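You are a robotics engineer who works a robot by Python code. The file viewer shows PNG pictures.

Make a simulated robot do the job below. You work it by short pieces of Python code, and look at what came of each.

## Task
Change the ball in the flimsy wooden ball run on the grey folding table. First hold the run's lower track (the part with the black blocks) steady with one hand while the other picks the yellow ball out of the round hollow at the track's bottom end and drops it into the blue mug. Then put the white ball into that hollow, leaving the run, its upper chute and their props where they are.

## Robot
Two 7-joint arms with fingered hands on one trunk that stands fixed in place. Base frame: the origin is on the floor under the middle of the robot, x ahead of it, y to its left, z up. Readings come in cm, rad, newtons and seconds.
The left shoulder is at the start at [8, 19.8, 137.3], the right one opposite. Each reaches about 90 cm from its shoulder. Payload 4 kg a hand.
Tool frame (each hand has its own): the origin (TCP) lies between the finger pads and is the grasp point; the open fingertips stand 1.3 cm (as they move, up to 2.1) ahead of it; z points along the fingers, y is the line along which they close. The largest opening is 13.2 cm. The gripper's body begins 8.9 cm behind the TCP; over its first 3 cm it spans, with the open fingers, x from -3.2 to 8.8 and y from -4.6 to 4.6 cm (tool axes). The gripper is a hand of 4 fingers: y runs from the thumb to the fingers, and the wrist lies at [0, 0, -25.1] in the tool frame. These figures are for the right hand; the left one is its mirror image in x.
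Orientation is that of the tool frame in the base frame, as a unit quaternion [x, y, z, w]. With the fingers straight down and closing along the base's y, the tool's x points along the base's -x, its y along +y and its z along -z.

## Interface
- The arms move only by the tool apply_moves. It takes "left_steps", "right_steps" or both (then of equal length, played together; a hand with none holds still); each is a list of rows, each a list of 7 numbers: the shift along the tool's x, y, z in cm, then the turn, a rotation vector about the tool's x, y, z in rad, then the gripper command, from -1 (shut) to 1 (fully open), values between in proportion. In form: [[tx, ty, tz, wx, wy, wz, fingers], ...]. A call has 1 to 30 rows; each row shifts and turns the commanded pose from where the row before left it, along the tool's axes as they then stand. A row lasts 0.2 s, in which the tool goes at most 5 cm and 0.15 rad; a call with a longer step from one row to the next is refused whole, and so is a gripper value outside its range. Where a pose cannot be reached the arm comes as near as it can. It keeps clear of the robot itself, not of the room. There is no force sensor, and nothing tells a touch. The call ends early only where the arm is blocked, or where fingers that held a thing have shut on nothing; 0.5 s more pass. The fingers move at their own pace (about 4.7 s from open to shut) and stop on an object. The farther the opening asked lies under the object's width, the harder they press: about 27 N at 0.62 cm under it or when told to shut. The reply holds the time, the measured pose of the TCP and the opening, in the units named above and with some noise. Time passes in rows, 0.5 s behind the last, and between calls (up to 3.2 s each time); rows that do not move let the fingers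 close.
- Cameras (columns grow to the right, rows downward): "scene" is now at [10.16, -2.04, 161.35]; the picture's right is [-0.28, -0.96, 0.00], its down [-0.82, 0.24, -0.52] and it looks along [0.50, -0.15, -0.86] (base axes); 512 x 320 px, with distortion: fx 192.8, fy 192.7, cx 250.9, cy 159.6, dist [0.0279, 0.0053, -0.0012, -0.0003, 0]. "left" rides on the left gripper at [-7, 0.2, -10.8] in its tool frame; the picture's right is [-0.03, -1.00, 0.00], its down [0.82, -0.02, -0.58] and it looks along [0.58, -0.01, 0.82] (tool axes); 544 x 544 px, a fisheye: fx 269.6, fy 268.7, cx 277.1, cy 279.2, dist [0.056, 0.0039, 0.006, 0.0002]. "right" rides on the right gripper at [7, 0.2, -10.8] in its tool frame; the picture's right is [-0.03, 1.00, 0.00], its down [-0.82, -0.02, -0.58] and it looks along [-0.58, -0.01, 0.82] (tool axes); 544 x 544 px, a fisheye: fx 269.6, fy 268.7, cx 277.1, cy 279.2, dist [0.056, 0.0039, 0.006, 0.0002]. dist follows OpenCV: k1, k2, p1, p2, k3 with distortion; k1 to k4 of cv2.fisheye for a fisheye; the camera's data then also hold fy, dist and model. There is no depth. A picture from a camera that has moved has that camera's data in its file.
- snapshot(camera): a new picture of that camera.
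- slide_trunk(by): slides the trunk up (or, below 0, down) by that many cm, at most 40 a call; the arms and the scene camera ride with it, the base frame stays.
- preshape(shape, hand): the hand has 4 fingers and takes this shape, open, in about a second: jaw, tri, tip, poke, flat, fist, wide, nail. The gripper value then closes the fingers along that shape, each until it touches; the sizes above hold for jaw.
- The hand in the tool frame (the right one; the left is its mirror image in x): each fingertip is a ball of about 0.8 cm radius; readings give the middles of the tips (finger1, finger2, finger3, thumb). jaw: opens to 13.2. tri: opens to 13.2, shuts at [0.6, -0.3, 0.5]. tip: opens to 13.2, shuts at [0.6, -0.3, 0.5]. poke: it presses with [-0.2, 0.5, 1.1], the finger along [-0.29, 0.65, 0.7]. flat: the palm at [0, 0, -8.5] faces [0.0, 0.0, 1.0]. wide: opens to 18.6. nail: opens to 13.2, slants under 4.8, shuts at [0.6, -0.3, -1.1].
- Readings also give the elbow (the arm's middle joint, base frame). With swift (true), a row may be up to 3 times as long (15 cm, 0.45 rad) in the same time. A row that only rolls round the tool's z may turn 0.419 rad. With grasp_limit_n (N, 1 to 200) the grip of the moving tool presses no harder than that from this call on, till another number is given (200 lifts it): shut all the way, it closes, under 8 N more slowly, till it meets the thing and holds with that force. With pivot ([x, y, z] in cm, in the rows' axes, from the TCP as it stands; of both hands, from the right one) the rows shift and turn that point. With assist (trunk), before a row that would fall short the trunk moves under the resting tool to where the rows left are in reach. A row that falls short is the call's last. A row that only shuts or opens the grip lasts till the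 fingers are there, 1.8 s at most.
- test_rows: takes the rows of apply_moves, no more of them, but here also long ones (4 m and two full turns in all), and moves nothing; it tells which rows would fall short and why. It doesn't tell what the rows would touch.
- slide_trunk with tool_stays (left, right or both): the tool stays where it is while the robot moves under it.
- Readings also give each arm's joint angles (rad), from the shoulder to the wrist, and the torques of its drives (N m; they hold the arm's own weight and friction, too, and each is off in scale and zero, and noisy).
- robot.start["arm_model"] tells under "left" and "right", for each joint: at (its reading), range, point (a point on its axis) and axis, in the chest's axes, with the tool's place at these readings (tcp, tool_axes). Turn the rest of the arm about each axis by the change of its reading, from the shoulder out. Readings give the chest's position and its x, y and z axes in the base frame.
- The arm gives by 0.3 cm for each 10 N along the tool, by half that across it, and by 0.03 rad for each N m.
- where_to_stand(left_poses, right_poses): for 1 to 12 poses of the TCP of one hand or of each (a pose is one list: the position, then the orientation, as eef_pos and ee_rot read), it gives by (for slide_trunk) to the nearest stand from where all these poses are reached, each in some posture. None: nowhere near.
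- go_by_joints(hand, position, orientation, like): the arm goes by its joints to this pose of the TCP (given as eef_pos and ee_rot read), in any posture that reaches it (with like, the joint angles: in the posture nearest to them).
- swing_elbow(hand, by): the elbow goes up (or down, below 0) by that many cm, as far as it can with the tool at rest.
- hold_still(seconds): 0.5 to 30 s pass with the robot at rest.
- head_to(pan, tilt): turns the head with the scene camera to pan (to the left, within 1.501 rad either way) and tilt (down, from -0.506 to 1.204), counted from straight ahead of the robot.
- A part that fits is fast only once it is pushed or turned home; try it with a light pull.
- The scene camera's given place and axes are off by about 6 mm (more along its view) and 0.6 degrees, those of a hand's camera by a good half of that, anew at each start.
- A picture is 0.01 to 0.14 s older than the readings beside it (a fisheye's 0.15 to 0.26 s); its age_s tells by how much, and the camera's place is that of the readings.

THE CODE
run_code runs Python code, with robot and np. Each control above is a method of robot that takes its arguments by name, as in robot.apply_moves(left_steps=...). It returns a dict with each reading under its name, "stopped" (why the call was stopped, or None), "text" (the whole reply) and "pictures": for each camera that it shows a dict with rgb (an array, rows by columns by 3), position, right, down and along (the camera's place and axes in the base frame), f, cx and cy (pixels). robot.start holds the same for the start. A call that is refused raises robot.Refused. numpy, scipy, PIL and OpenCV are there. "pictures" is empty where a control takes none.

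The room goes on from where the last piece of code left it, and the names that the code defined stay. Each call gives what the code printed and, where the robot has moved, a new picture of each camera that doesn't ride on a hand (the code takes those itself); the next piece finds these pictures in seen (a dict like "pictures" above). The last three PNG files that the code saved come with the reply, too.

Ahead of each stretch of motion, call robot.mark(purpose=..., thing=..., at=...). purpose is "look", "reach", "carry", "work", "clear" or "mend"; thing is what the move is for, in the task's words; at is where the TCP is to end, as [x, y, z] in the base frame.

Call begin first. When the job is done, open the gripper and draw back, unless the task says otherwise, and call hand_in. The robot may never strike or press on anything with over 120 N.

Request:
begin()

```text
The code runs in /workdir/runs/start0.
t: 0.0
left_eef_pos: [64.07, 14.85, 112.26]
left_ee_rot: [0.0, 1.0, 0.0, 0.0]
left_opening: 13.17
left_shape: jaw
left_fingertips: [[-1.9, 7.49, 0.53], [1.78, 7.44, 0.46], [1.83, -7.36, 0.48], [-1.77, -7.36, 0.55]]
left_joint angles: [-0.087, 0.668, 0.826, 0.567, 1.857, 2.85, -2.77]
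left_joint torques: [-0.84, 12.76, 19.28, 8.36, -0.28, 0.08, -0.2]
left_elbow: [35.38, 17.68, 126.37]
right_eef_pos: [34.6, -17.49, 103.39]
right_ee_rot: [0.0, 1.0, 0.0, 0.001]
right_opening: 13.21
right_shape: jaw
right_fingertips: [[1.76, 7.41, 0.43], [-1.86, 7.44, 0.57], [-1.81, -7.39, 0.46], [1.73, -7.34, 0.53]]
right_joint angles: [-0.086, -1.056, 1.66, 1.459, 1.847, 2.861, 0.361]
right_joint torques: [0.89, 3.06, 10.68, 6.6, -0.19, 0.03, 0.17]
right_elbow: [5.96, -19.8, 117.18]
trunk travel left (down, up): [-78.2, 5.8]
chest position: [0.23, -0.09, 137.27]
chest axes: [[1.0, 0.0, -0.0022], [0.0, 1.0, 0.0001], [0.0022, -0.0001, 1.0]]
head pan, tilt: [-0.288, 1.025]
at 0 s; pictures: scene
```

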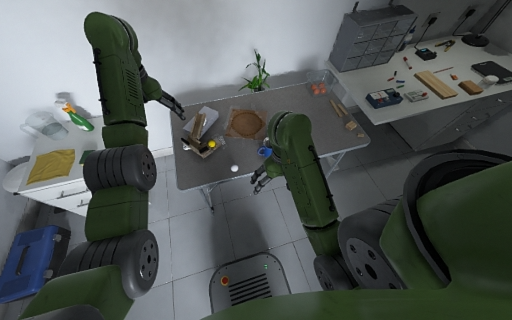

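```python
from PIL import Image
import cv2, json
print(robot.start.keys())
print(robot.start['arm_model'])
P={}
for c in ['scene','left','right']:
    r=robot.snapshot(camera=c)
    p=r['pictures'][c]; P[c]=p
    print({k:v for k,v in p.items() if k!='rgb'})
im=Image.fromarray(P['scene']['rgb']).crop((150,70,380,210)).resize((1380,840),Image.BICUBIC); im.save('s.png')
Image.fromarray(P['left']['rgb']).resize((1088,1088),Image.BICUBIC).save('l.png')
Image.fromarray(P['right']['rgb']).resize((1088,1088),Image.BICUBIC).save('r.png')
```

```text
dict_keys(['stopped', 'text', 't', 'left_eef_pos', 'left_ee_rot', 'left_opening', 'left_shape', 'left_fingertips', 'left_joint angles', 'left_joint torques', 'left_elbow', 'right_eef_pos', 'right_ee_rot', 'right_opening', 'right_shape', 'right_fingertips', 'right_joint angles', 'right_joint torques', 'right_elbow', 'trunk travel left (down, up)', 'chest position', 'chest axes', 'head pan, tilt', 'pictures', 'arm_model'])
{'left': {'at': [-0.08657, 0.66794, 0.82484, 0.56723, 1.85633, 2.85012, -2.76931], 'range': [[-1.8675, 1.8675], [-1.15192, 2.16421], [-0.45379, 1.65806], [0.03491, 2.56563], [-2.86234, 2.86234], [-2.86234, 2.86234], [-3.00197, 3.00197]], 'point': [[7.68, 19.77, 10.03], [7.7, 19.77, 0.03], [18.09, 18.87, -13.13], [35.05, 17.4, -10.81], [45.32, 16.51, -9.38], [63.54, 14.93, 0.41], [63.57, 14.93, -6.59]], 'axis': [[-0.0022, 0.0001, 1.0], [-0.0864, -0.9963, 0.0], [-0.0864, -0.9963, 0.0], [-0.0864, -0.9963, 0.0], [-0.8783, 0.0762, -0.4719], [-0.8089, 0.3149, 0.4965], [-0.0044, 0.0004, 1.0]], 'slides': [False, False, False, False, False, False, False], 'tcp': [63.65, 14.92, -24.73], 'tool_axes': [[-1.0, -0.0002, -0.0044], [-0.0002, 1.0, -0.0004], [0.0044, -0.0004, -1.0]]}, 'right': {'at': [-0.08482, -1.05505, 1.65981, 1.4591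, 1.84691, 2.86007, 0.36093], 'range': [[-1.8675, 1.8675], [-1.15192, 2.16421], [-0.45379, 1.65806], [0.03491, 2.56563], [-2.86234, 2.86234], [-2.86234, 2.86234], [-3.00197, 3.00197]], 'point': [[7.68, -19.73, 10.04], [7.7, -19.73, 0.03], [-6.84, -20.97, -8.28], [5.65, -19.91, -20.02], [15.92, -19.04, -18.55], [34.11, -17.49, -8.69], [34.15, -17.49, -15.69]], 'axis': [[0.0022, -0.0001, -1.0], [0.0847, -0.9964, 0.0003], [0.0847, -0.9964, 0.0003], [0.0847, -0.9964, 0.0003], [0.8767, 0.0747, 0.4751], [0.813, 0.3058, -0.4955], [0.0057, 0.0001, -1.0]], 'slides': [False, False, False, False, False, False, False], 'tcp': [34.25, -17.49, -33.83], 'tool_axes': [[-1.0, 0.0001, -0.0057], [0.0001, 1.0, 0.0001], [0.0057, 0.0001, -1.0]]}}
{'position': array([ 10.16,  -2.04, 161.35]), 'right': array([-2.842e-01, -9.588e-01,  5.000e-04]), 'down': array([-0.8206,  0.243 , -0.5172]), 'along': array([ 0.4958, -0.1474, -0.8558]), 'f': 192.8, 'cx': 250.9, 'cy': 159.6, 'fy': 192.7, 'dist': array([ 0.0279,  0.0053, -0.0012, -0.0003,  0.    ]), 'model': 'radial', 'age_s': 0.046}
{'position': array([ 71.2 ,  15.02, 122.92]), 'right': array([ 2.620e-02, -9.997e-01,  8.000e-04]), 'down': array([-0.8168, -0.0209,  0.5765]), 'along': array([-0.5763, -0.0157, -0.8171]), 'f': 269.6, 'cx': 277.1, 'cy': 279.2, 'fy': 268.7, 'dist': array([0.056 , 0.0039, 0.006 , 0.0002]), 'model': 'fisheye', 'age_s': 0.208}
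{'position': array([ 27.76, -17.22, 114.15]), 'right': array([2.620e-02, 9.997e-01, 9.000e-04]), 'down': array([ 0.8153, -0.022 ,  0.5785]), 'along': array([ 0.5784, -0.0143, -0.8157]), 'f': 269.6, 'cx': 277.1, 'cy': 279.2, 'fy': 268.7, 'dist': array([0.056 , 0.0039, 0.006 , 0.0002]), 'model': 'fisheye', 'age_s': 0.211}
at 0 s; pictures: s.png, l.png, r.png
```

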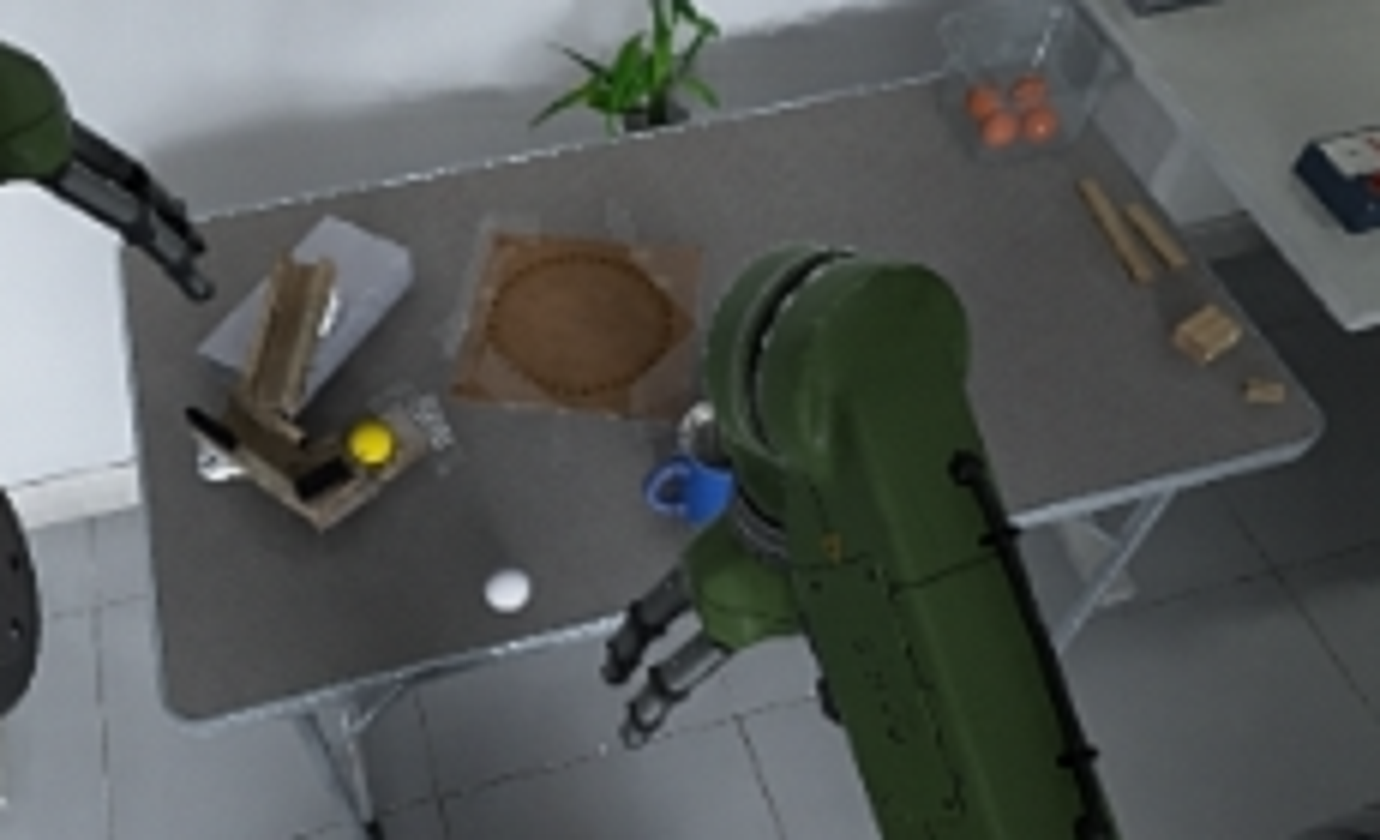

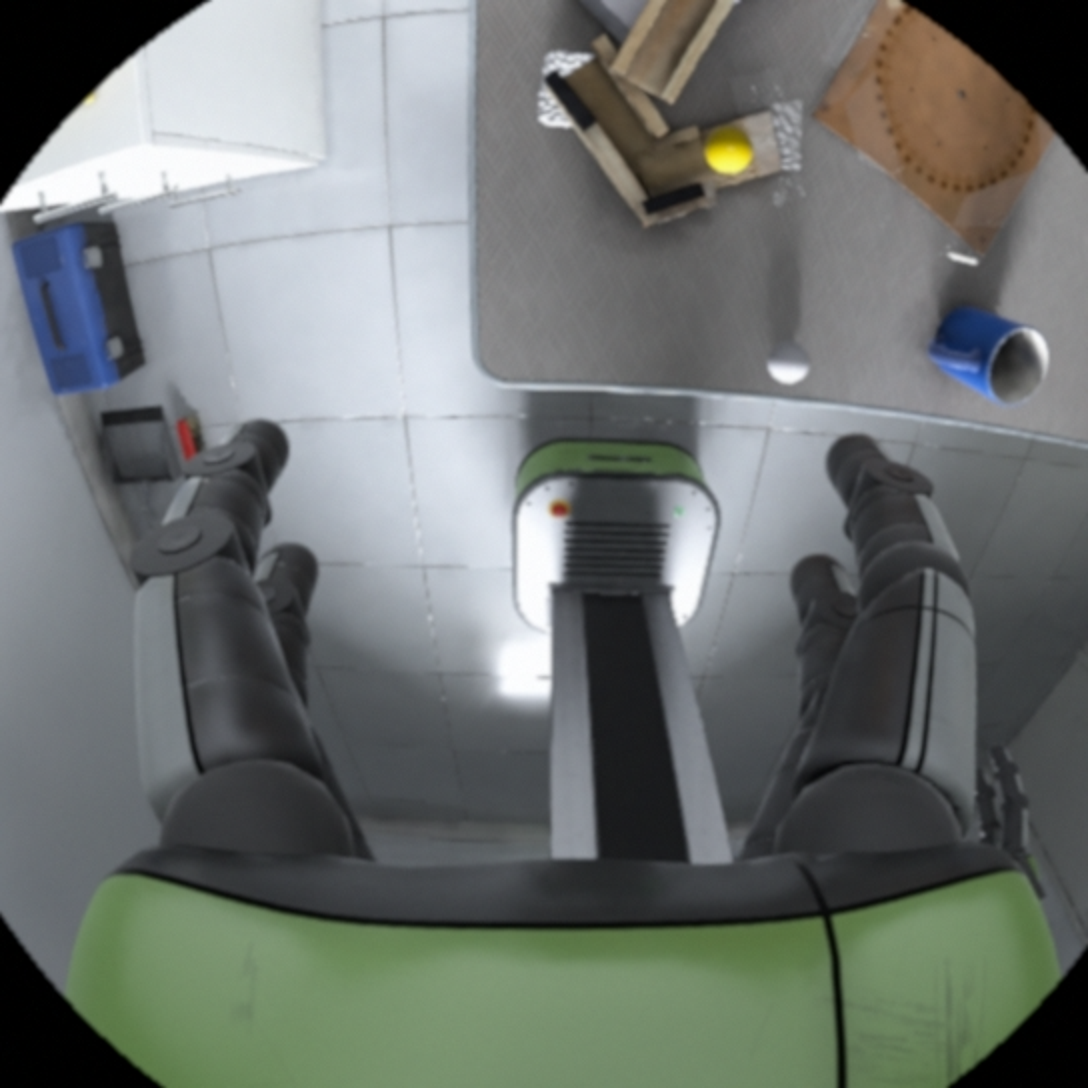

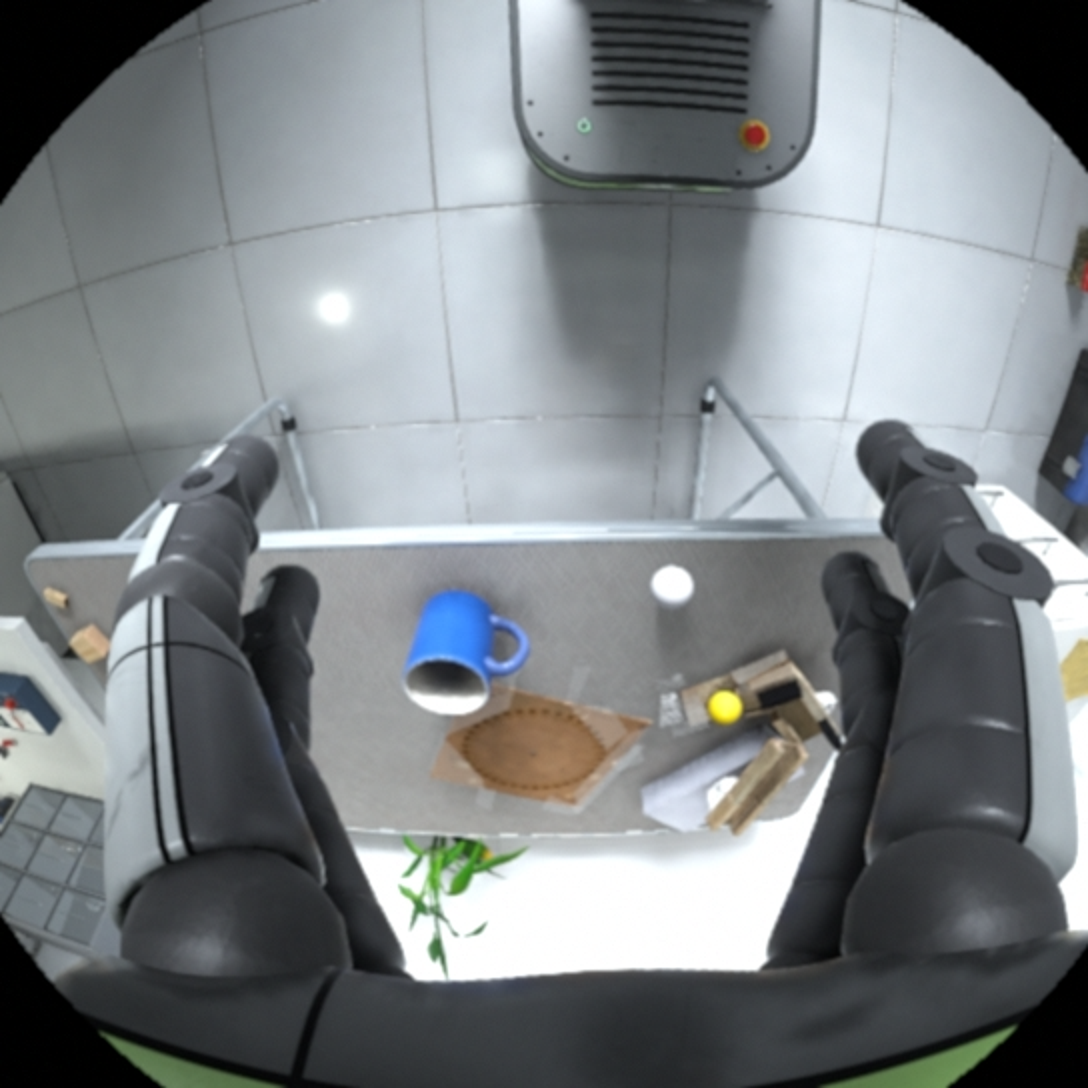

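```python
from scipy.spatial.transform import Rotation as Rot
from PIL import ImageDraw
def snap(c,n=4):
    ps=[robot.snapshot(camera=c)['pictures'][c] for _ in range(n)]
    p=dict(ps[-1]); p['rgb']=np.mean([q['rgb'].astype(float) for q in ps],0).round().astype(np.uint8)
    for k in ['position','right','down','along']:
        p[k]=np.mean([q[k] for q in ps],0)
    return p
def KK(p): return np.array([[p['f'],0,p['cx']],[0,p['fy'],p['cy']],[0,0,1.]])
def RR(p): return np.array([p['right'],p['down'],p['along']]).T
def ray(p,uv):
    pts=np.array(uv,float).reshape(1,1,2)
    if p['model']=='fisheye':
        x=(uv[0]-p['cx'])/p['f']; y=(uv[1]-p['cy'])/p['fy']; td=np.hypot(x,y); k=p['dist']; t=td
        for i in range(30):
            f=t*(1+k[0]*t**2+k[1]*t**4+k[2]*t**6+k[3]*t**8)-td
            t-=f/(1+3*k[0]*t**2+5*k[1]*t**4+7*k[2]*t**6+9*k[3]*t**8)
        d=np.array([np.sin(t)*x/td,np.sin(t)*y/td,np.cos(t)])
    else:
        n=cv2.undistortPoints(pts,KK(p),np.array(p['dist']))[0,0]; d=np.array([n[0],n[1],1.])
    d=RR(p)@d
    return np.array(p['position'],float),d/np.linalg.norm(d)
def proj(p,X):
    X=np.array(X,float).reshape(-1,3); c=(X-p['position'])@RR(p)
    if p['model']=='fisheye':
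        r=np.hypot(c[:,0],c[:,1]); t=np.arctan2(r,c[:,2]); k=p['dist']
        td=t*(1+k[0]*t**2+k[1]*t**4+k[2]*t**6+k[3]*t**8)
        return np.c_[p['cx']+p['f']*td*c[:,0]/r,p['cy']+p['fy']*td*c[:,1]/r]
    return cv2.projectPoints(c.reshape(-1,1,3),np.zeros(3),np.zeros(3),KK(p),np.array(p['dist']))[0].reshape(-1,2)
def tri(obs):
    A=np.zeros((3,3));b=np.zeros(3)
    rs=[ray(p,uv) for p,uv in obs]
    for o,d in rs:
        M=np.eye(3)-np.outer(d,d);A+=M;b+=M@o
    X=np.linalg.solve(A,b)
    return X.round(2),[round(float(np.linalg.norm(np.cross(X-o,d))),2) for o,d in rs]
def onz(p,uv,z):
    o,d=ray(p,uv); return (o+d*(z-o[2])/d[2]).round(2)
def crop(p,box,s,name,pts=None,gain=1.0,grid=10):
    x0,y0,x1,y1=box
    a=p['rgb'][y0:y1,x0:x1].astype(float)
    a=(255*(a/255)**(1/gain)).clip(0,255).astype(np.uint8)
    im=Image.fromarray(a).resize(((x1-x0)*s,(y1-y0)*s),Image.LANCZOS)
    d=ImageDraw.Draw(im)
    for x in range(-(-x0//grid)*grid,x1,grid):
        X=(x-x0+.5)*s; d.line([X,0,X,8],fill='red'); d.text((X+2,8),str(x),fill='red')
    for y in range(-(-y0//grid)*grid,y1,grid):
        Y=(y-y0+.5)*s; d.line([0,Y,8,Y],fill='red'); d.text((10,Y-5),str(y),fill='red')
        for x in range(-(-x0//grid)*grid,x1,grid):
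            X=(x-x0+.5)*s; d.point([X,Y],fill='cyan')
    if pts is not None:
        for i,u in enumerate(proj(p,pts)):
            X=(u[0]-x0+.5)*s;Y=(u[1]-y0+.5)*s; d.ellipse([X-2,Y-2,X+2,Y+2],fill='red'); d.text((X+3,Y),str(i),fill='lime')
    im.save(name)
P0={c:snap(c,8) for c in ['scene','left','right']}
crop(P0['scene'],(170,95,250,180),12,'s.png',gain=1.4)
crop(P0['left'],(255,0,415,130),8,'l.png',gain=1.2)
crop(P0['right'],(310,310,430,425),10,'r.png')
```

```text
at 0 s; pictures: s.png, l.png, r.png
```

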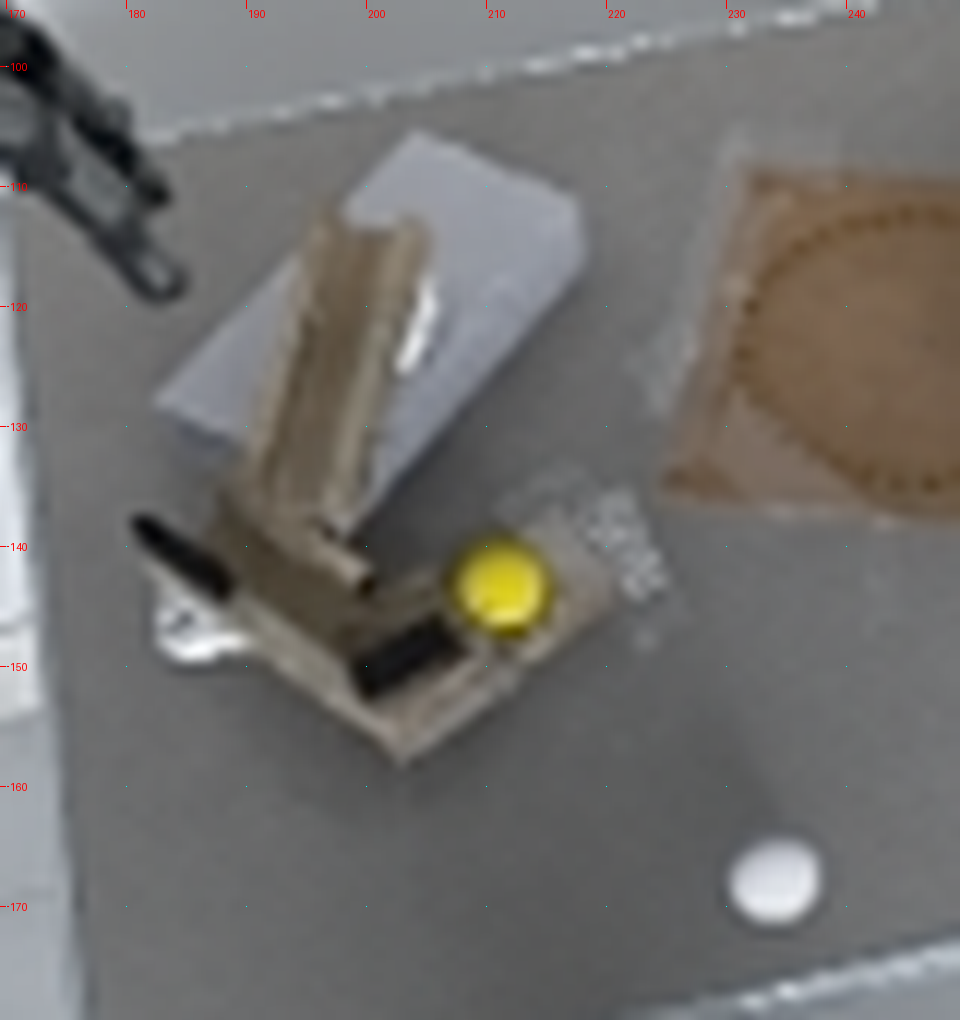

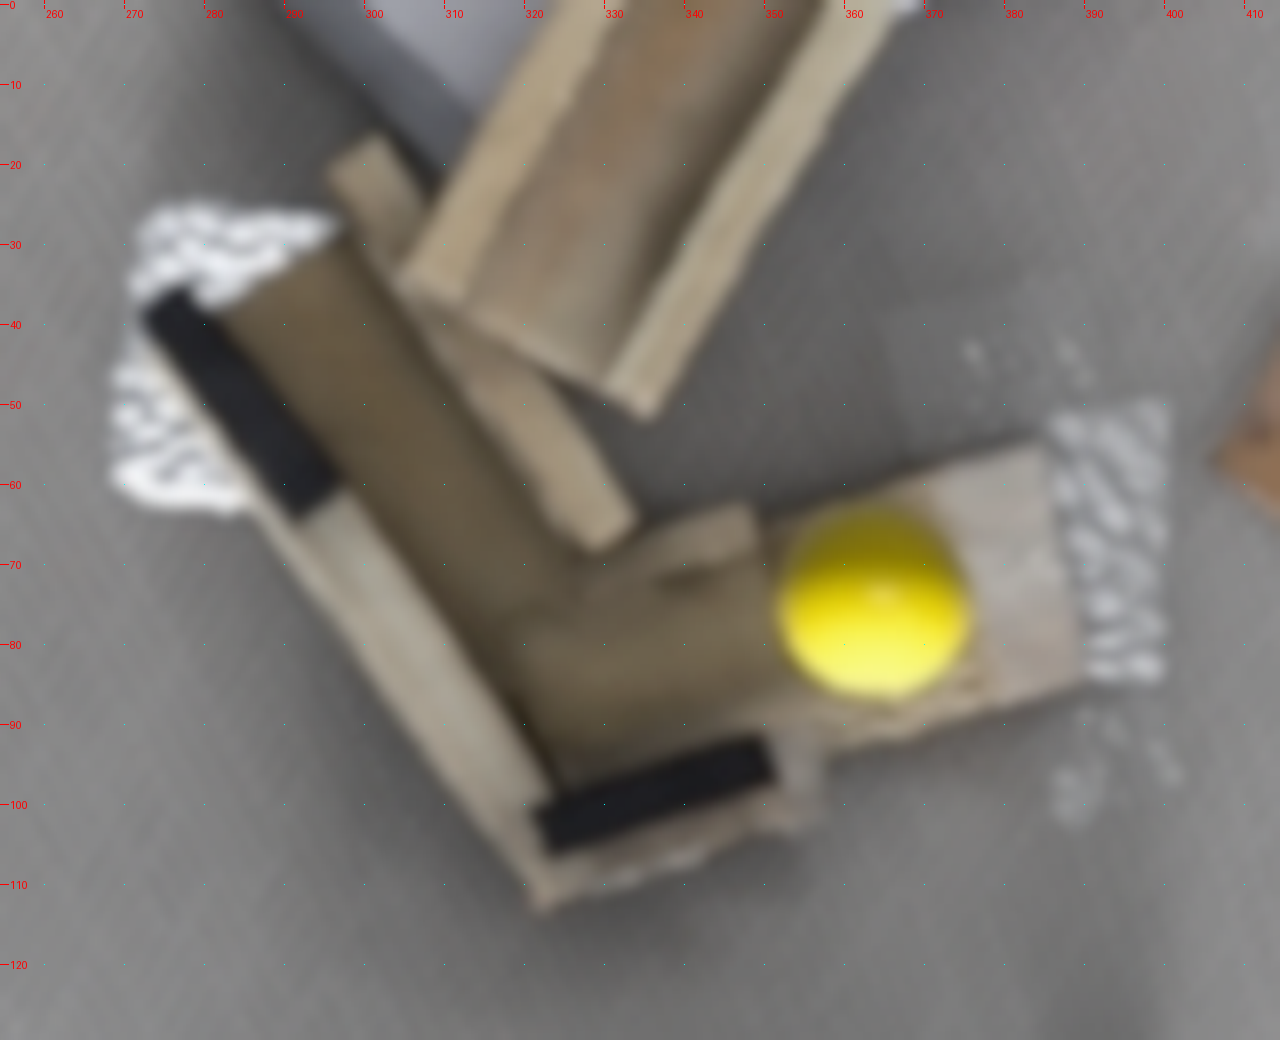

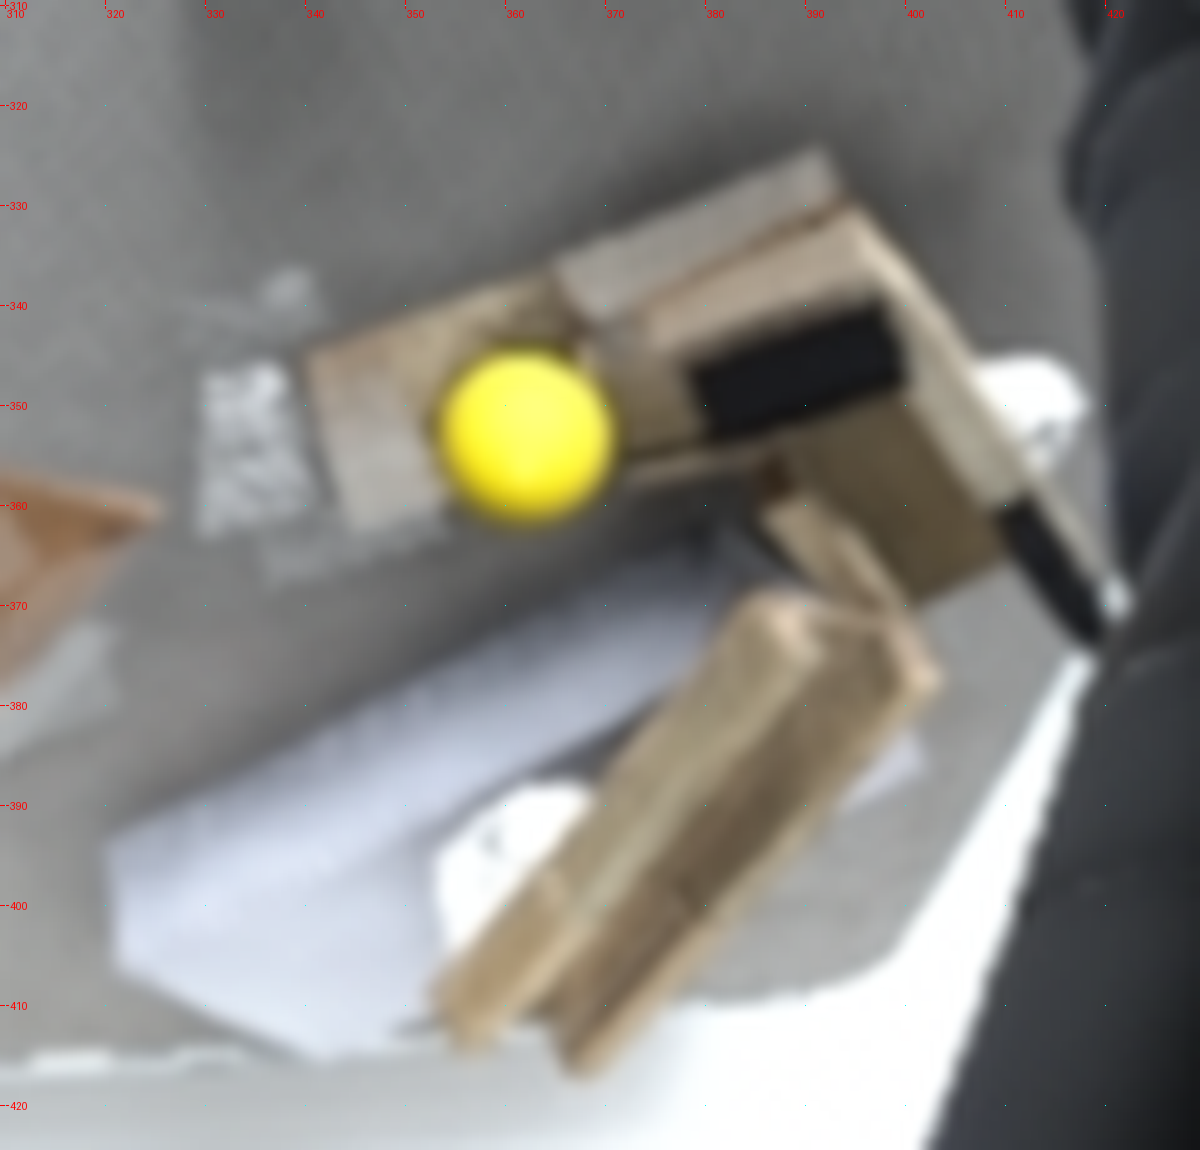

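```python
S,L,R=P0['scene'],P0['left'],P0['right']
def T(name,s=None,l=None,r=None):
    obs=[(p,u) for p,u in [(S,s),(L,l),(R,r)] if u is not None]
    X,e=tri(obs); print(name,X,e); return X
T('yellow',(211.3,143.3),(363.8,74.6),(362.1,353))
T('yellow LR',None,(363.8,74.6),(362.1,353))
T('white',(234.1,167.9),(393.7,180.5),(336,292.5))
T('white LR',None,(393.7,180.5),(336,292.5))
T('mat corner',(224.5,135.5),(405,57),(326,360.5))
T('blk1 corner outer', (199.5,152),(323,106.5),(399.5,345))
T('blk1 end', None,(350.5,91),(380.5,353.8))
T('blk1 corner inner', None,(321,101),(400,348.5))
T('blk2 top end',(181,138),(275,37.5),(418.5,373.5))
T('blk2 low end',(188,143),(294.5,62),(411,361))
T('corner top outer',(202.5,156),(322,113),(395,331.5))
T('end near top',(220.5,144),(390,84),(342,349))
T('end far top',(216,137),(384.5,54.5),(345,363))
T('chute low right',(198,138.5),(335,51),(389.5,374.5))
T('chute low left',(190,134.5),(305,34),(403,377.5))
T('inner wall end',(200,142),(331,66),(387.5,361))
T('chute top right',(204,113),None,(356.5,414))
T('chute top left',(197,112),None,(368,417))
crop(L,(370,140,544,220),7,'l.png',gain=1.2)
crop(R,(190,270,360,370),7,'r.png')
```

```text
yellow [77.9   1.26 74.29] [0.76, 0.61, 0.56]
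yellow LR [78.15  1.42 74.72] [0.4, 0.4]
white [59.65 -7.24 73.48] [0.84, 0.68, 0.7]
white LR [60.04 -7.04 73.99] [0.47, 0.47]
mat corner [82.78 -6.8  72.18] [0.83, 0.42, 0.61]
blk1 corner outer [71.71  8.07 77.51] [0.83, 0.53, 0.61]
blk1 end [74.79  4.27 77.99] [0.46, 0.46]
blk1 corner inner [72.89  8.57 78.27] [0.24, 0.24]
blk2 top end [81.64 15.77 79.4 ] [0.53, 0.48, 0.42]
blk2 low end [78.34 12.93 77.9 ] [0.41, 0.55, 0.53]
corner top outer [70.7   7.56 74.48] [0.81, 0.47, 0.67]
end near top [77.02 -3.67 73.3 ] [0.99, 0.81, 0.64]
end far top [81.98 -2.16 73.84] [0.84, 0.59, 0.52]
chute low right [79.83  7.28 79.4 ] [1.32, 0.87, 0.78]
chute low left [82.27 11.34 79.73] [0.76, 0.45, 0.62]
inner wall end [78.29  7.06 76.95] [0.75, 0.47, 0.57]
chute top right [90.41  0.76 84.31] [0.03, 0.03]
chute top left [91.97  4.16 84.64] [0.11, 0.11]
at 0 s; pictures: l.png, r.png
```

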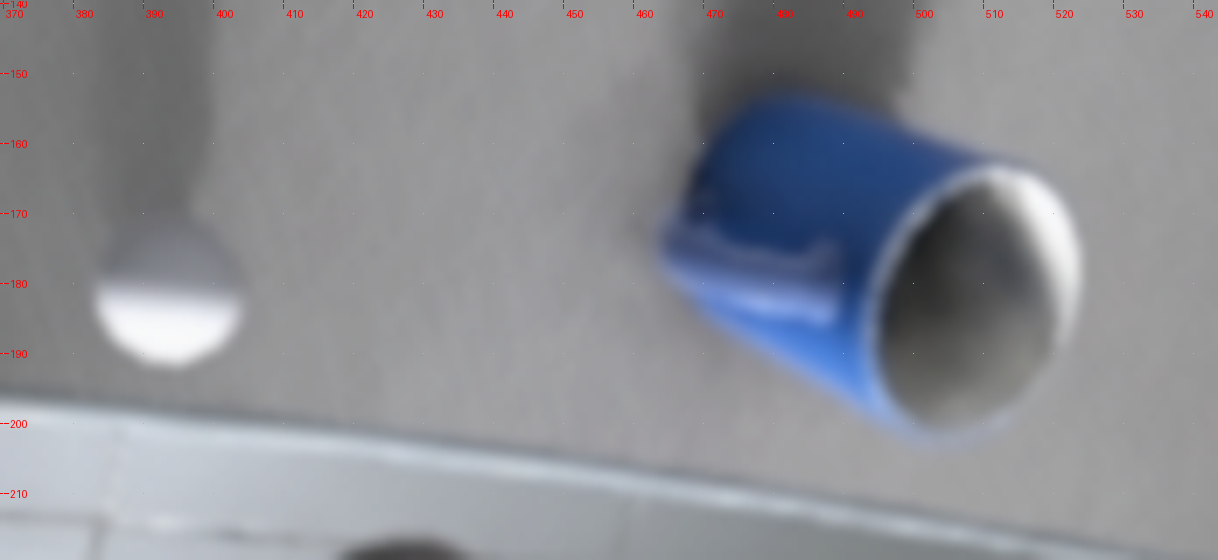

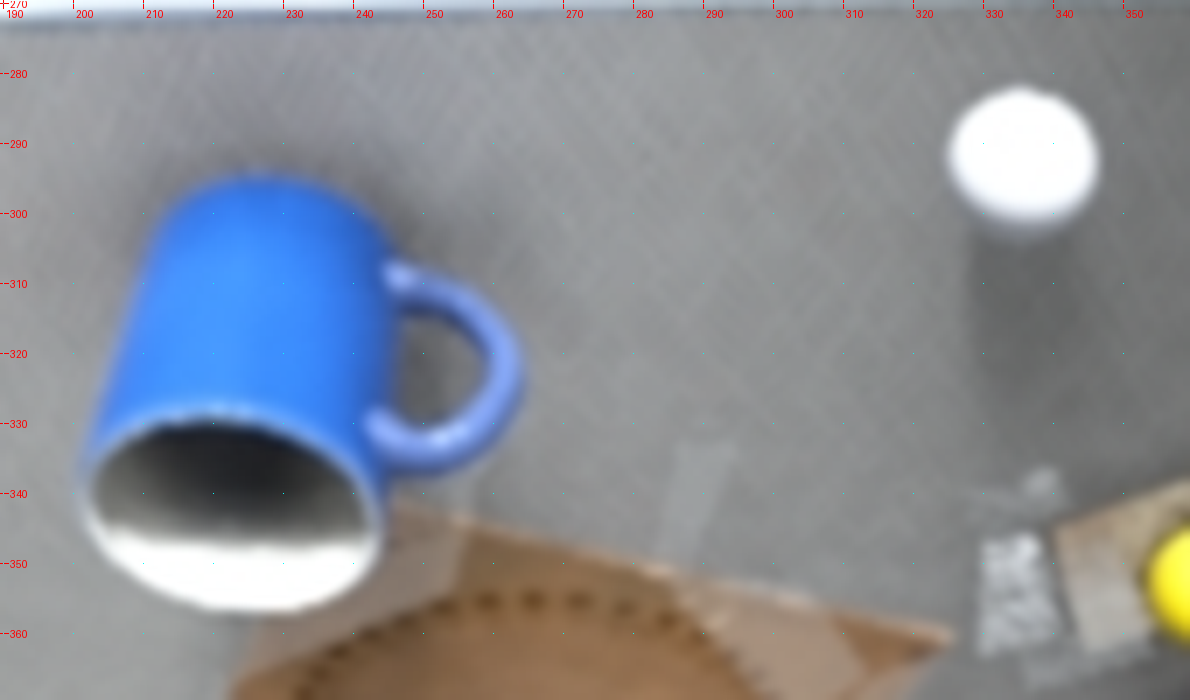

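```python
T('mug rim',None,(508.5,182.5),(222.5,343))
st=robot.start
def pose(r,h): return np.array(r[h+'_eef_pos'],float),Rot.from_quat(r[h+'_ee_rot'])
def sph(p,C,rad,n=40):
    d=C-p['position'];D=np.linalg.norm(d);d=d/D
    a=np.cross(d,[0.3,0.5,0.8]);a/=np.linalg.norm(a);b=np.cross(d,a)
    s=rad/D;t=np.linspace(0,2*np.pi,n,endpoint=False)
    return p['position']+D*(np.sqrt(1-s*s)*d+s*(np.outer(np.cos(t),a)+np.outer(np.sin(t),b)))
def tipsheet(p,pos,rot,tips,name,hw=32,s=8):
    W=Image.new('RGB',(4*hw*s,4*hw*s))
    for i,tp in enumerate(tips):
        C=pos+rot.apply(tp); u=proj(p,C)[0]; x0=int(u[0])-hw;y0=int(u[1])-hw
        a=(255*(p['rgb'][y0:y0+2*hw,x0:x0+2*hw]/255.)**0.7).astype(np.uint8)
        im=Image.fromarray(a).resize((2*hw*s,2*hw*s),Image.LANCZOS);d=ImageDraw.Draw(im)
        for q in proj(p,sph(p,C,0.8)):
            X=(q[0]-x0+.5)*s;Y=(q[1]-y0+.5)*s;d.ellipse([X-1,Y-1,X+1,Y+1],fill='red')
        d.text((5,5),f'{i} x0={x0} y0={y0} u={u.round(1)}',fill='blue')
        W.paste(im,((i%2)*2*hw*s,(i//2)*2*hw*s))
    W.save(name)
tipsR=np.array([[1.8,7.4,.5],[-1.8,7.4,.5],[-1.8,-7.4,.5],[1.8,-7.4,.5]]);tipsL=tipsR*[-1,1,1]
tipsheet(L,*pose(st,'left'),tipsL,'l.png');tipsheet(R,*pose(st,'right'),tipsR,'r.png')
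def frame(zdir,ydir):
    z=np.array(zdir,float);z/=np.linalg.norm(z);y=np.array(ydir,float);y-=z*(y@z);y/=np.linalg.norm(y)
    return Rot.from_matrix(np.c_[np.cross(y,z),y,z])
def tilted(az,tilt):
    a=np.radians(az);t=np.radians(tilt)
    return frame([np.cos(a)*np.sin(t),np.sin(a)*np.sin(t),-np.cos(t)],[-np.sin(a),np.cos(a),0])
for t in [15,20,22,24,26,28,30,35]:
    r=robot.where_to_stand(right_poses=[[78.1,1.4,75]+list(tilted(18,t).as_quat())]);print(t,r['text'])
```

```text
mug rim [ 65.14 -28.24  81.46] [0.01, 0.01]
15 by: None
20 by: None
22 by: None
24 by: None
26 by: None
28 by: -40.0
30 by: -40.0
35 by: -40.0
at 0 s; pictures: scene, l.png, r.png
```

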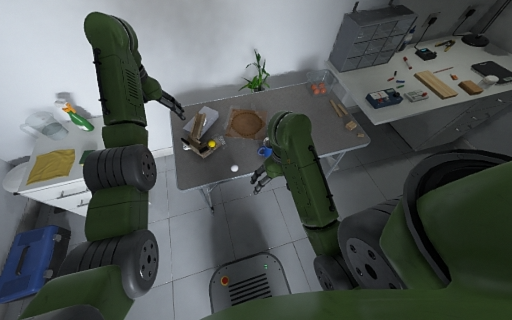

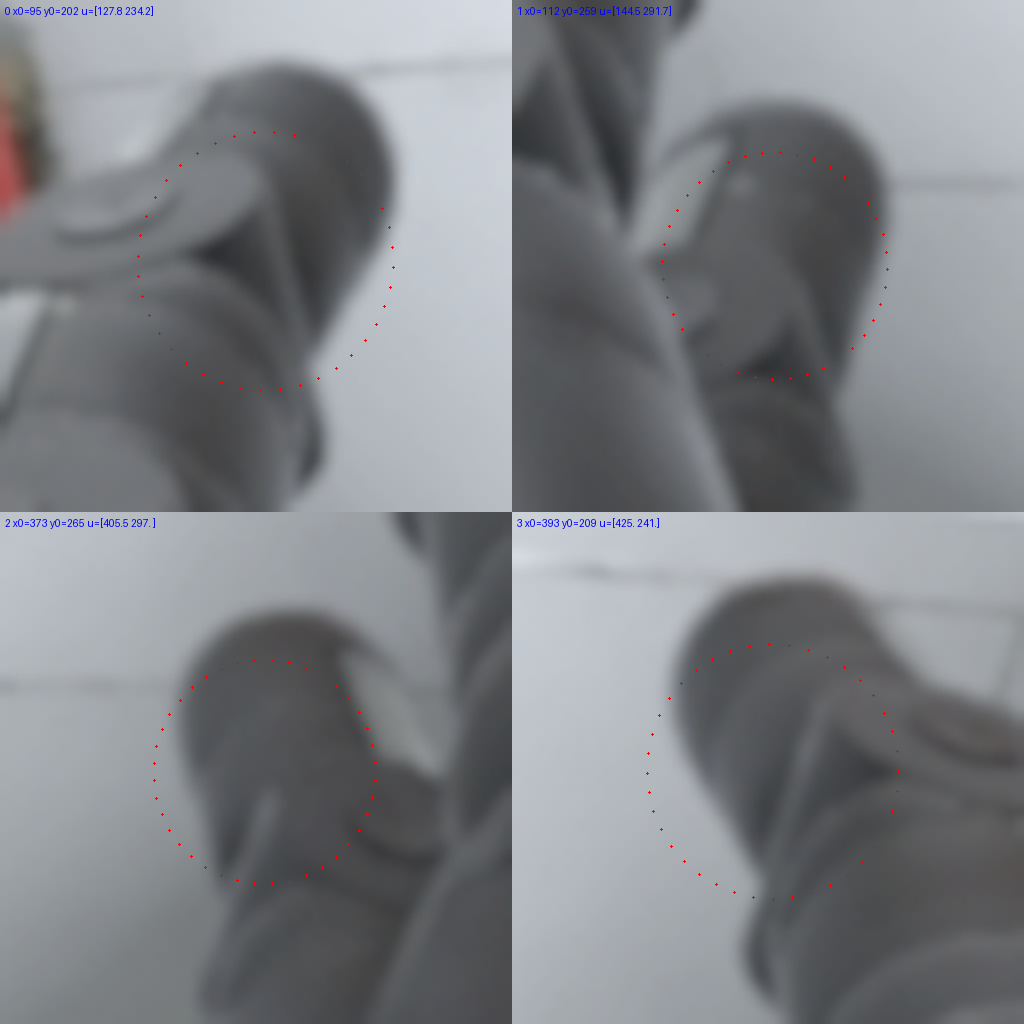

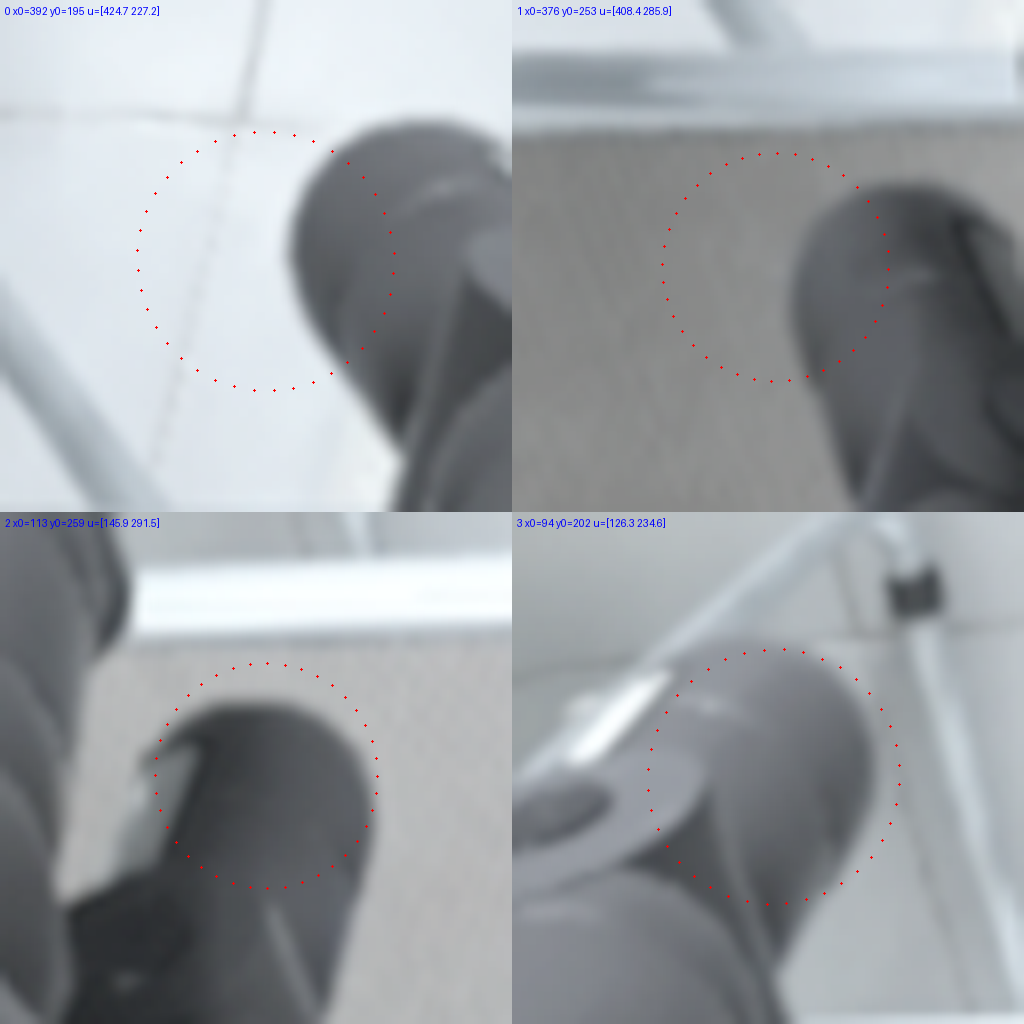

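```python
from scipy.ndimage import map_coordinates, gaussian_filter1d
from scipy.optimize import least_squares
def edgepts(p,c,r,a0,a1,n=12,w=4,chan=None):
    g=p['rgb'].astype(float); g=g.mean(2) if chan is None else g@np.array(chan,float)
    out=[]
    for a in np.radians(np.linspace(a0,a1,n)):
        rs=np.arange(r-w,r+w,0.1); xs=c[0]+rs*np.cos(a); ys=c[1]+rs*np.sin(a)
        v=map_coordinates(g,[ys,xs],order=1); dv=np.abs(gaussian_filter1d(v,7,order=1,mode='nearest')); k=np.argmax(dv)
        out.append((xs[k],ys[k]))
    return np.array(out)
def corr(p,x):
    q=dict(p);M=RR(p);q['position']=p['position']+M@x[:3];M2=M@Rot.from_rotvec(x[3:]).as_matrix()
    q['right'],q['down'],q['along']=M2.T;return q
tipobs=[]
pl,rl=pose(st,'left');pr,rr=pose(st,'right')
for tp,(c,r,a0,a1) in zip(tipsL,[((128.9,225),15.4,-100,20),((144.4,284.75),13.8,-100,10),((408.75,290.25),13.8,-190,-80),((428.1,232),15.4,-200,-80)]):
    tipobs.append(('left',L,pl+rl.apply(tp),edgepts(L,c,r,a0,a1,w=3)))
for tp,(c,r,a0,a1) in zip(tipsR,[((444.6,226),16.6,-200,-80),((424.9,289.75),14.5,-190,-80),((145.25,296.75),14.4,-100,10),((122.6,233.75),16.3,-70,20)]):
    tipobs.append(('right',R,pr+rr.apply(tp),edgepts(R,c,r,a0,a1,w=3)))
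ptobs={'yellow':[('scene',S,(211.3,143.3)),('left',L,(363.8,74.6)),('right',R,(362.1,353))],
'white':[('scene',S,(234.1,167.9)),('left',L,(393.7,180.7)),('right',R,(335.8,292.9))],
'mat':[('scene',S,(224.5,135.5)),('left',L,(405,57)),('right',R,(326,360.5))],
'mug':[('left',L,(508.5,182.5)),('right',R,(222.5,343.8))],
'b2':[('scene',S,(181,138)),('left',L,(275,37.5)),('right',R,(418.5,373.5))]}
CI={'scene':0,'left':1,'right':2}
def sphres(q,C,rad,E):
    d=C-q['position'];D=np.linalg.norm(d)
    return [(np.arccos(ray(q,e)[1]@d/D)-np.arcsin(rad/D))*q['f'] for e in E]
def BA(verbose=True):
    names=list(ptobs)
    x0=np.r_[np.zeros(18),0.8,np.concatenate([tri([(p,u) for _,p,u in ptobs[n]])[0] for n in names])]
    def f(x,show=False):
        c=x[:18].reshape(3,6);res=[]
        res+=list(c[0]/[.5,.5,.9,.008,.008,.008])
        for i in (1,2): res+=list(c[i]/[.3,.3,.6,.005,.005,.005])
        res.append((x[18]-.8)/.02)
        for cam,p,C,E in tipobs:
            e=np.array(sphres(corr(p,c[CI[cam]]),C,x[18],E));res+=list(e/2.0)
            if show: print(cam,'tip',e.mean().round(2),e.std().round(2))
        for i,n in enumerate(names):
            X=x[19+3*i:22+3*i];es=[]
            for cam,p,u in ptobs[n]:
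                e=proj(corr(p,c[CI[cam]]),X)[0]-u;res+=list(e/(0.5 if n in('yellow','white') else 1.0));es.append(e.round(1).tolist())
            if show: print(n,X.round(2),es)
        return np.array(res)
    s=least_squares(f,x0,loss='soft_l1',f_scale=2);f(s.x,verbose)
    print(s.x[:18].reshape(3,6).round(4),s.x[18])
    return {k:s.x[:18].reshape(3,6)[i] for k,i in CI.items()},{n:s.x[19+3*i:22+3*i] for i,n in enumerate(names)}
CAL,PT=BA()
S0,L0,R0=S,L,R
S,L,R=corr(S0,CAL['scene']),corr(L0,CAL['left']),corr(R0,CAL['right'])
T('blk1 corner outer', (199.5,152),(323,106.5),(399.5,345))
T('blk1 end', None,(350.5,91),(380.5,353.8))
T('blk1 corner inner', None,(321,101),(400,348.5))
T('blk2 low end',(188,143),(294.5,62),(411,361))
T('corner top outer',(202.5,156),(322,113),(395,331.5))
T('end near top',(220.5,144),(390,84),(342,349))
T('end far top',(216,137),(384.5,54.5),(345,363))
T('chute low right',(198,138.5),(335,51),(389.5,374.5))
T('chute low left',(190,134.5),(305,34),(403,377.5))
T('inner wall end',(200,142),(331,66),(387.5,361))
```

```text
left tip 0.32 0.42
left tip -0.13 0.1
left tip -0.28 0.42
left tip 0.03 0.15
right tip 0.72 5.36
right tip -0.62 3.69
right tip -1.35 2.67
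right tip 0.48 0.25
yellow [77.91  1.28 75.43] [[0.2, -0.0], [0.2, -0.1], [0.4, -0.2]]
white [59.86 -6.84 74.76] [[-0.4, -0.3], [-1.0, 0.4], [-0.9, 0.4]]
mat [82.71 -6.63 72.95] [[-0.3, 0.8], [0.6, -0.3], [0.5, -0.4]]
mug [ 64.65 -28.22  81.57] [[0.6, -0.0], [0.4, -0.4]]
b2 [81.46 15.51 80.95] [[0.4, -0.0], [0.7, -0.6], [2.1, -1.0]]
[[-0.2491 -0.384   0.3888  0.0087 -0.005   0.0021]
 [-0.0627  0.4343  0.1539  0.0018 -0.0028  0.0024]
 [ 0.003   0.4052  0.0036  0.0069  0.0057  0.037 ]] 0.7813616262497275
blk1 corner outer [71.81  8.04 78.88] [0.28, 0.14, 0.34]
blk1 end [74.62  4.09 78.82] [0.05, 0.05]
blk1 corner inner [72.76  8.36 79.31] [0.29, 0.29]
blk2 low end [78.35 12.74 79.34] [0.21, 0.14, 0.2]
corner top outer [70.79  7.57 75.93] [0.3, 0.24, 0.14]
end near top [77.05 -3.56 74.34] [0.23, 0.2, 0.03]
end far top [82.01 -2.12 74.81] [0.18, 0.09, 0.22]
chute low right [79.9   7.17 80.53] [0.7, 0.17, 0.59]
chute low left [82.3  11.15 80.97] [0.29, 0.46, 0.17]
inner wall end [78.33  6.99 78.21] [0.09, 0.29, 0.22]
at 0 s; pictures: none, as the robot has not moved
```

```python
def BA(verbose=True,c0=None):
    names=list(ptobs)
    if c0 is None:
        c0=np.zeros((3,6));c0[2,:3]=[-.4,0,1.1];c0[1,:3]=[0,.4,0]
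    x0=np.r_[c0.ravel(),0.8,np.concatenate([tri([(p,u) for _,p,u in ptobs[n]])[0] for n in names])]
    def f(x,show=False):
        c=x[:18].reshape(3,6);res=[]
        res+=list(c[0]/[.5,.5,1.2,.008,.008,.008])
        for i in (1,2): res+=list(c[i]/[.3,.3,.7,.005,.005,.005])
        res.append((x[18]-.8)/.02)
        for cam,p,C,E in tipobs:
            e=np.array(sphres(corr(p,c[CI[cam]]),C,x[18],E));res+=list(e/2.0)
            if show: print(cam,'tip',e.mean().round(2),e.std().round(2))
        for i,n in enumerate(names):
            X=x[19+3*i:22+3*i];es=[]
            for cam,p,u in ptobs[n]:
                e=proj(corr(p,c[CI[cam]]),X)[0]-u;res+=list(e/(0.5 if n in('yellow','white') else 1.0));es.append(e.round(1).tolist())
            if show: print(n,X.round(2),es)
        return np.array(res)
    s=least_squares(f,x0,x_scale='jac');f(s.x,verbose)
    print(s.x[:18].reshape(3,6).round(4),s.x[18])
    return {k:s.x[:18].reshape(3,6)[i] for k,i in CI.items()},{n:s.x[19+3*i:22+3*i] for i,n in enumerate(names)}
CAL,PT=BA()
S,L,R=corr(S0,CAL['scene']),corr(L0,CAL['left']),corr(R0,CAL['right'])
T('blk1 corner outer', (199.5,152),(323,106.5),(399.5,345))
T('blk1 end', None,(350.5,91),(380.5,353.8))
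T('blk1 corner inner', None,(321,101),(400,348.5))
T('blk2 low end',(188,143),(294.5,62),(411,361))
T('corner top outer',(202.5,156),(322,113),(395,331.5))
T('end near top',(220.5,144),(390,84),(342,349))
T('end far top',(216,137),(384.5,54.5),(345,363))
T('chute low right',(198,138.5),(335,51),(389.5,374.5))
T('chute low left',(190,134.5),(305,34),(403,377.5))
T('inner wall end',(200,142),(331,66),(387.5,361))
```

```text
left tip 0.2 0.34
left tip -0.19 0.18
left tip -0.24 0.27
left tip 0.2 0.29
right tip 0.24 0.33
right tip -0.26 0.31
right tip -0.08 0.53
right tip 0.05 0.38
yellow [78.01  0.94 73.86] [[0.1, 0.0], [-0.2, 0.1], [-0.2, 0.2]]
white [59.63 -7.49 73.67] [[-0.0, -0.4], [-0.2, 0.1], [-0.1, -0.0]]
mat [82.84 -7.   71.75] [[-0.5, 0.5], [0.2, -0.1], [-0.1, 0.0]]
mug [ 64.63 -28.45  81.33] [[0.6, -0.0], [0.4, -0.4]]
b2 [81.89 15.61 78.63] [[0.2, 0.6], [0.4, -0.4], [0.8, -0.3]]
[[-6.3400e-02 -2.2800e-01  6.7590e-01  4.5000e-03 -1.1000e-03 -2.2000e-03]
 [-8.0700e-02  3.7690e-01  1.9030e-01 -1.1000e-03 -1.3000e-03  5.0000e-04]
 [-4.0550e-01 -1.7150e-01  1.0885e+00  1.6000e-03 -2.5000e-03  1.4000e-03]] 0.7998515969759374
blk1 corner outer [71.81  7.78 77.13] [0.08, 0.16, 0.19]
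blk1 end [74.61  3.81 77.14] [0.06, 0.06]
blk1 corner inner [72.72  8.15 77.42] [0.23, 0.23]
blk2 low end [78.57 12.68 77.33] [0.36, 0.13, 0.25]
corner top outer [70.77  7.26 74.16] [0.32, 0.3, 0.02]
end near top [77.08 -3.97 72.97] [0.24, 0.29, 0.08]
end far top [82.13 -2.46 73.38] [0.1, 0.07, 0.03]
chute low right [80.09  7.01 78.78] [0.56, 0.25, 0.35]
chute low left [82.61 11.11 79.03] [0.54, 0.35, 0.21]
inner wall end [78.48  6.78 76.43] [0.23, 0.22, 0.02]
at 0 s; pictures: none, as the robot has not moved
```

```python
from scipy.spatial.transform import Slerp
from scipy.interpolate import CubicSpline
AM=st['arm_model']
def fk(h,q):
    m=AM[h];Rm=np.eye(3);t=np.zeros(3);pts=[]
    for i in range(7):
        a=np.array(m['axis'][i]);a=a/np.linalg.norm(a);p=np.array(m['point'][i]);pts.append(Rm@p+t)
        Ri=Rot.from_rotvec(a*(q[i]-m['at'][i])).as_matrix()
        t=t+Rm@(p-Ri@p);Rm=Rm@Ri
    return Rm@np.array(m['tcp'])+t,Rot.from_matrix(Rm@np.array(m['tool_axes']).T),np.array(pts)
def ik(h,pos,rot,chz,q0=None):
    m=AM[h];lo,hi=np.array(m['range']).T;q0=np.clip(m['at'] if q0 is None else q0,lo+1e-3,hi-1e-3)
    tgt=np.array(pos)-[0.35,-0.09,chz-0.15]
    def f(q):
        p,r,_=fk(h,q);return np.r_[p-tgt,20*(r*rot.inv()).as_rotvec(),0.02*(q-q0)]
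    s=least_squares(f,q0,bounds=(lo,hi));return s.x.round(2),round(float(np.linalg.norm(s.fun[:6])),2)
def rows_from(poses,p0,r0,g):
    rows=[];p,r=np.array(p0,float),r0
    for i,(pp,rr_) in enumerate(poses):
        rows.append([float(v) for v in np.r_[r.inv().apply(pp-p),(r.inv()*rr_).as_rotvec(),g if np.isscalar(g) else g[i]]]);p,r=pp,rr_
    return rows
def ease(n):
    t=np.arange(1,n+1)/n; return 0.35*t+0.65*(3*t*t-2*t**3)
def line(p0,r0,p1,r1,n):
    sl=Slerp([0,1],Rot.concatenate([r0,r1]));return [(np.array(p0)+(np.array(p1)-p0)*s,sl(min(s,1))) for s in ease(n)]
def gv(w): return w/13.2*2-1
rR=tilted(5,28); pR=np.array([70,-2.0,89.])
rL=frame([0.28,-0.14,-0.95],[-0.6,0.8,0]); pL=np.array([72.5,14.3,91.5])
for chz in [137.3,120,105,100,98]:
    print(chz,ik('right',pR,rR,chz),ik('left',pL,rL,chz))
for chz in [108,104,100,97]:
    print(chz,[ik('right',[78.3,0.95,74.8],tilted(5,t),chz)[1] for t in (20,22,24,26,28,30)],ik('left',[77,11.7,76.5],rL,chz))
rowsR=rows_from(line(pr,rr,pR,rR,16),pr,rr,gv(5.6));rowsL=rows_from(line(pl,rl,pL,rL,16),pl,rl,gv(3.6))
print(robot.test_rows(left_steps=rowsL,right_steps=rowsR)['text'])
```

```text
137.3 (array([-0.32,  0.42,  0.48,  0.68,  2.65,  1.31,  1.47]), 0.0) (array([-0.03,  0.71,  0.25,  0.64,  2.81,  1.57, -1.39]), 0.0)
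120 (array([-0.32,  0.42,  0.76,  0.83,  2.44,  1.86,  1.2 ]), 0.0) (array([-0.03,  0.76,  0.45,  0.83,  2.52,  2.16, -1.63]), 0.0)
105 (array([-0.32,  0.67,  0.82,  0.79,  2.21,  2.27,  0.93]), 0.0) (array([-0.03,  1.05,  0.43,  0.78,  2.23,  2.58, -1.89]), 0.0)
100 (array([-0.32,  0.8 ,  0.8 ,  0.75,  2.13,  2.39,  0.85]), 0.0) (array([-0.03,  1.19,  0.39,  0.72,  2.15,  2.69, -1.98]), 0.0)
98 (array([-0.32,  0.85,  0.79,  0.73,  2.09,  2.43,  0.81]), 0.0) (array([-0.03,  1.26,  0.37,  0.69,  2.12,  2.72, -2.  ]), 0.0)
108 [0.57, 0.07, 0.0, 0.0, 0.0, 0.0] (array([-0.07,  1.04,  0.2 ,  0.55,  2.7 ,  1.81, -1.43]), 0.0)
104 [0.26, 0.0, 0.0, 0.0, 0.0, 0.0] (array([-0.07,  1.07,  0.23,  0.57,  2.64,  1.92, -1.48]), 0.0)
100 [0.11, 0.0, 0.0, 0.0, 0.0, 0.0] (array([-0.07,  1.12,  0.24,  0.58,  2.59,  2.02, -1.52]), 0.0)
97 [0.11, 0.0, 0.0, 0.0, 0.0, 0.0] (array([-0.07,  1.18,  0.24,  0.57,  2.56,  2.08, -1.55]), 0.0)
every row is in reach
left fingertips at the last pose, as now bent (base frame): [[70.0, 21.2, 89.3], [67.1, 19.1, 88.8], [75.2, 7.3, 92.9], [78.0, 9.5, 93.4]]
right fingertips at the last pose, as now bent (base frame): [[68.0, 5.2, 87.7], [71.2, 5.5, 89.4], [72.5, -9.2, 89.3], [69.3, -9.5, 87.7]]
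at 0 s; pictures: scene
```

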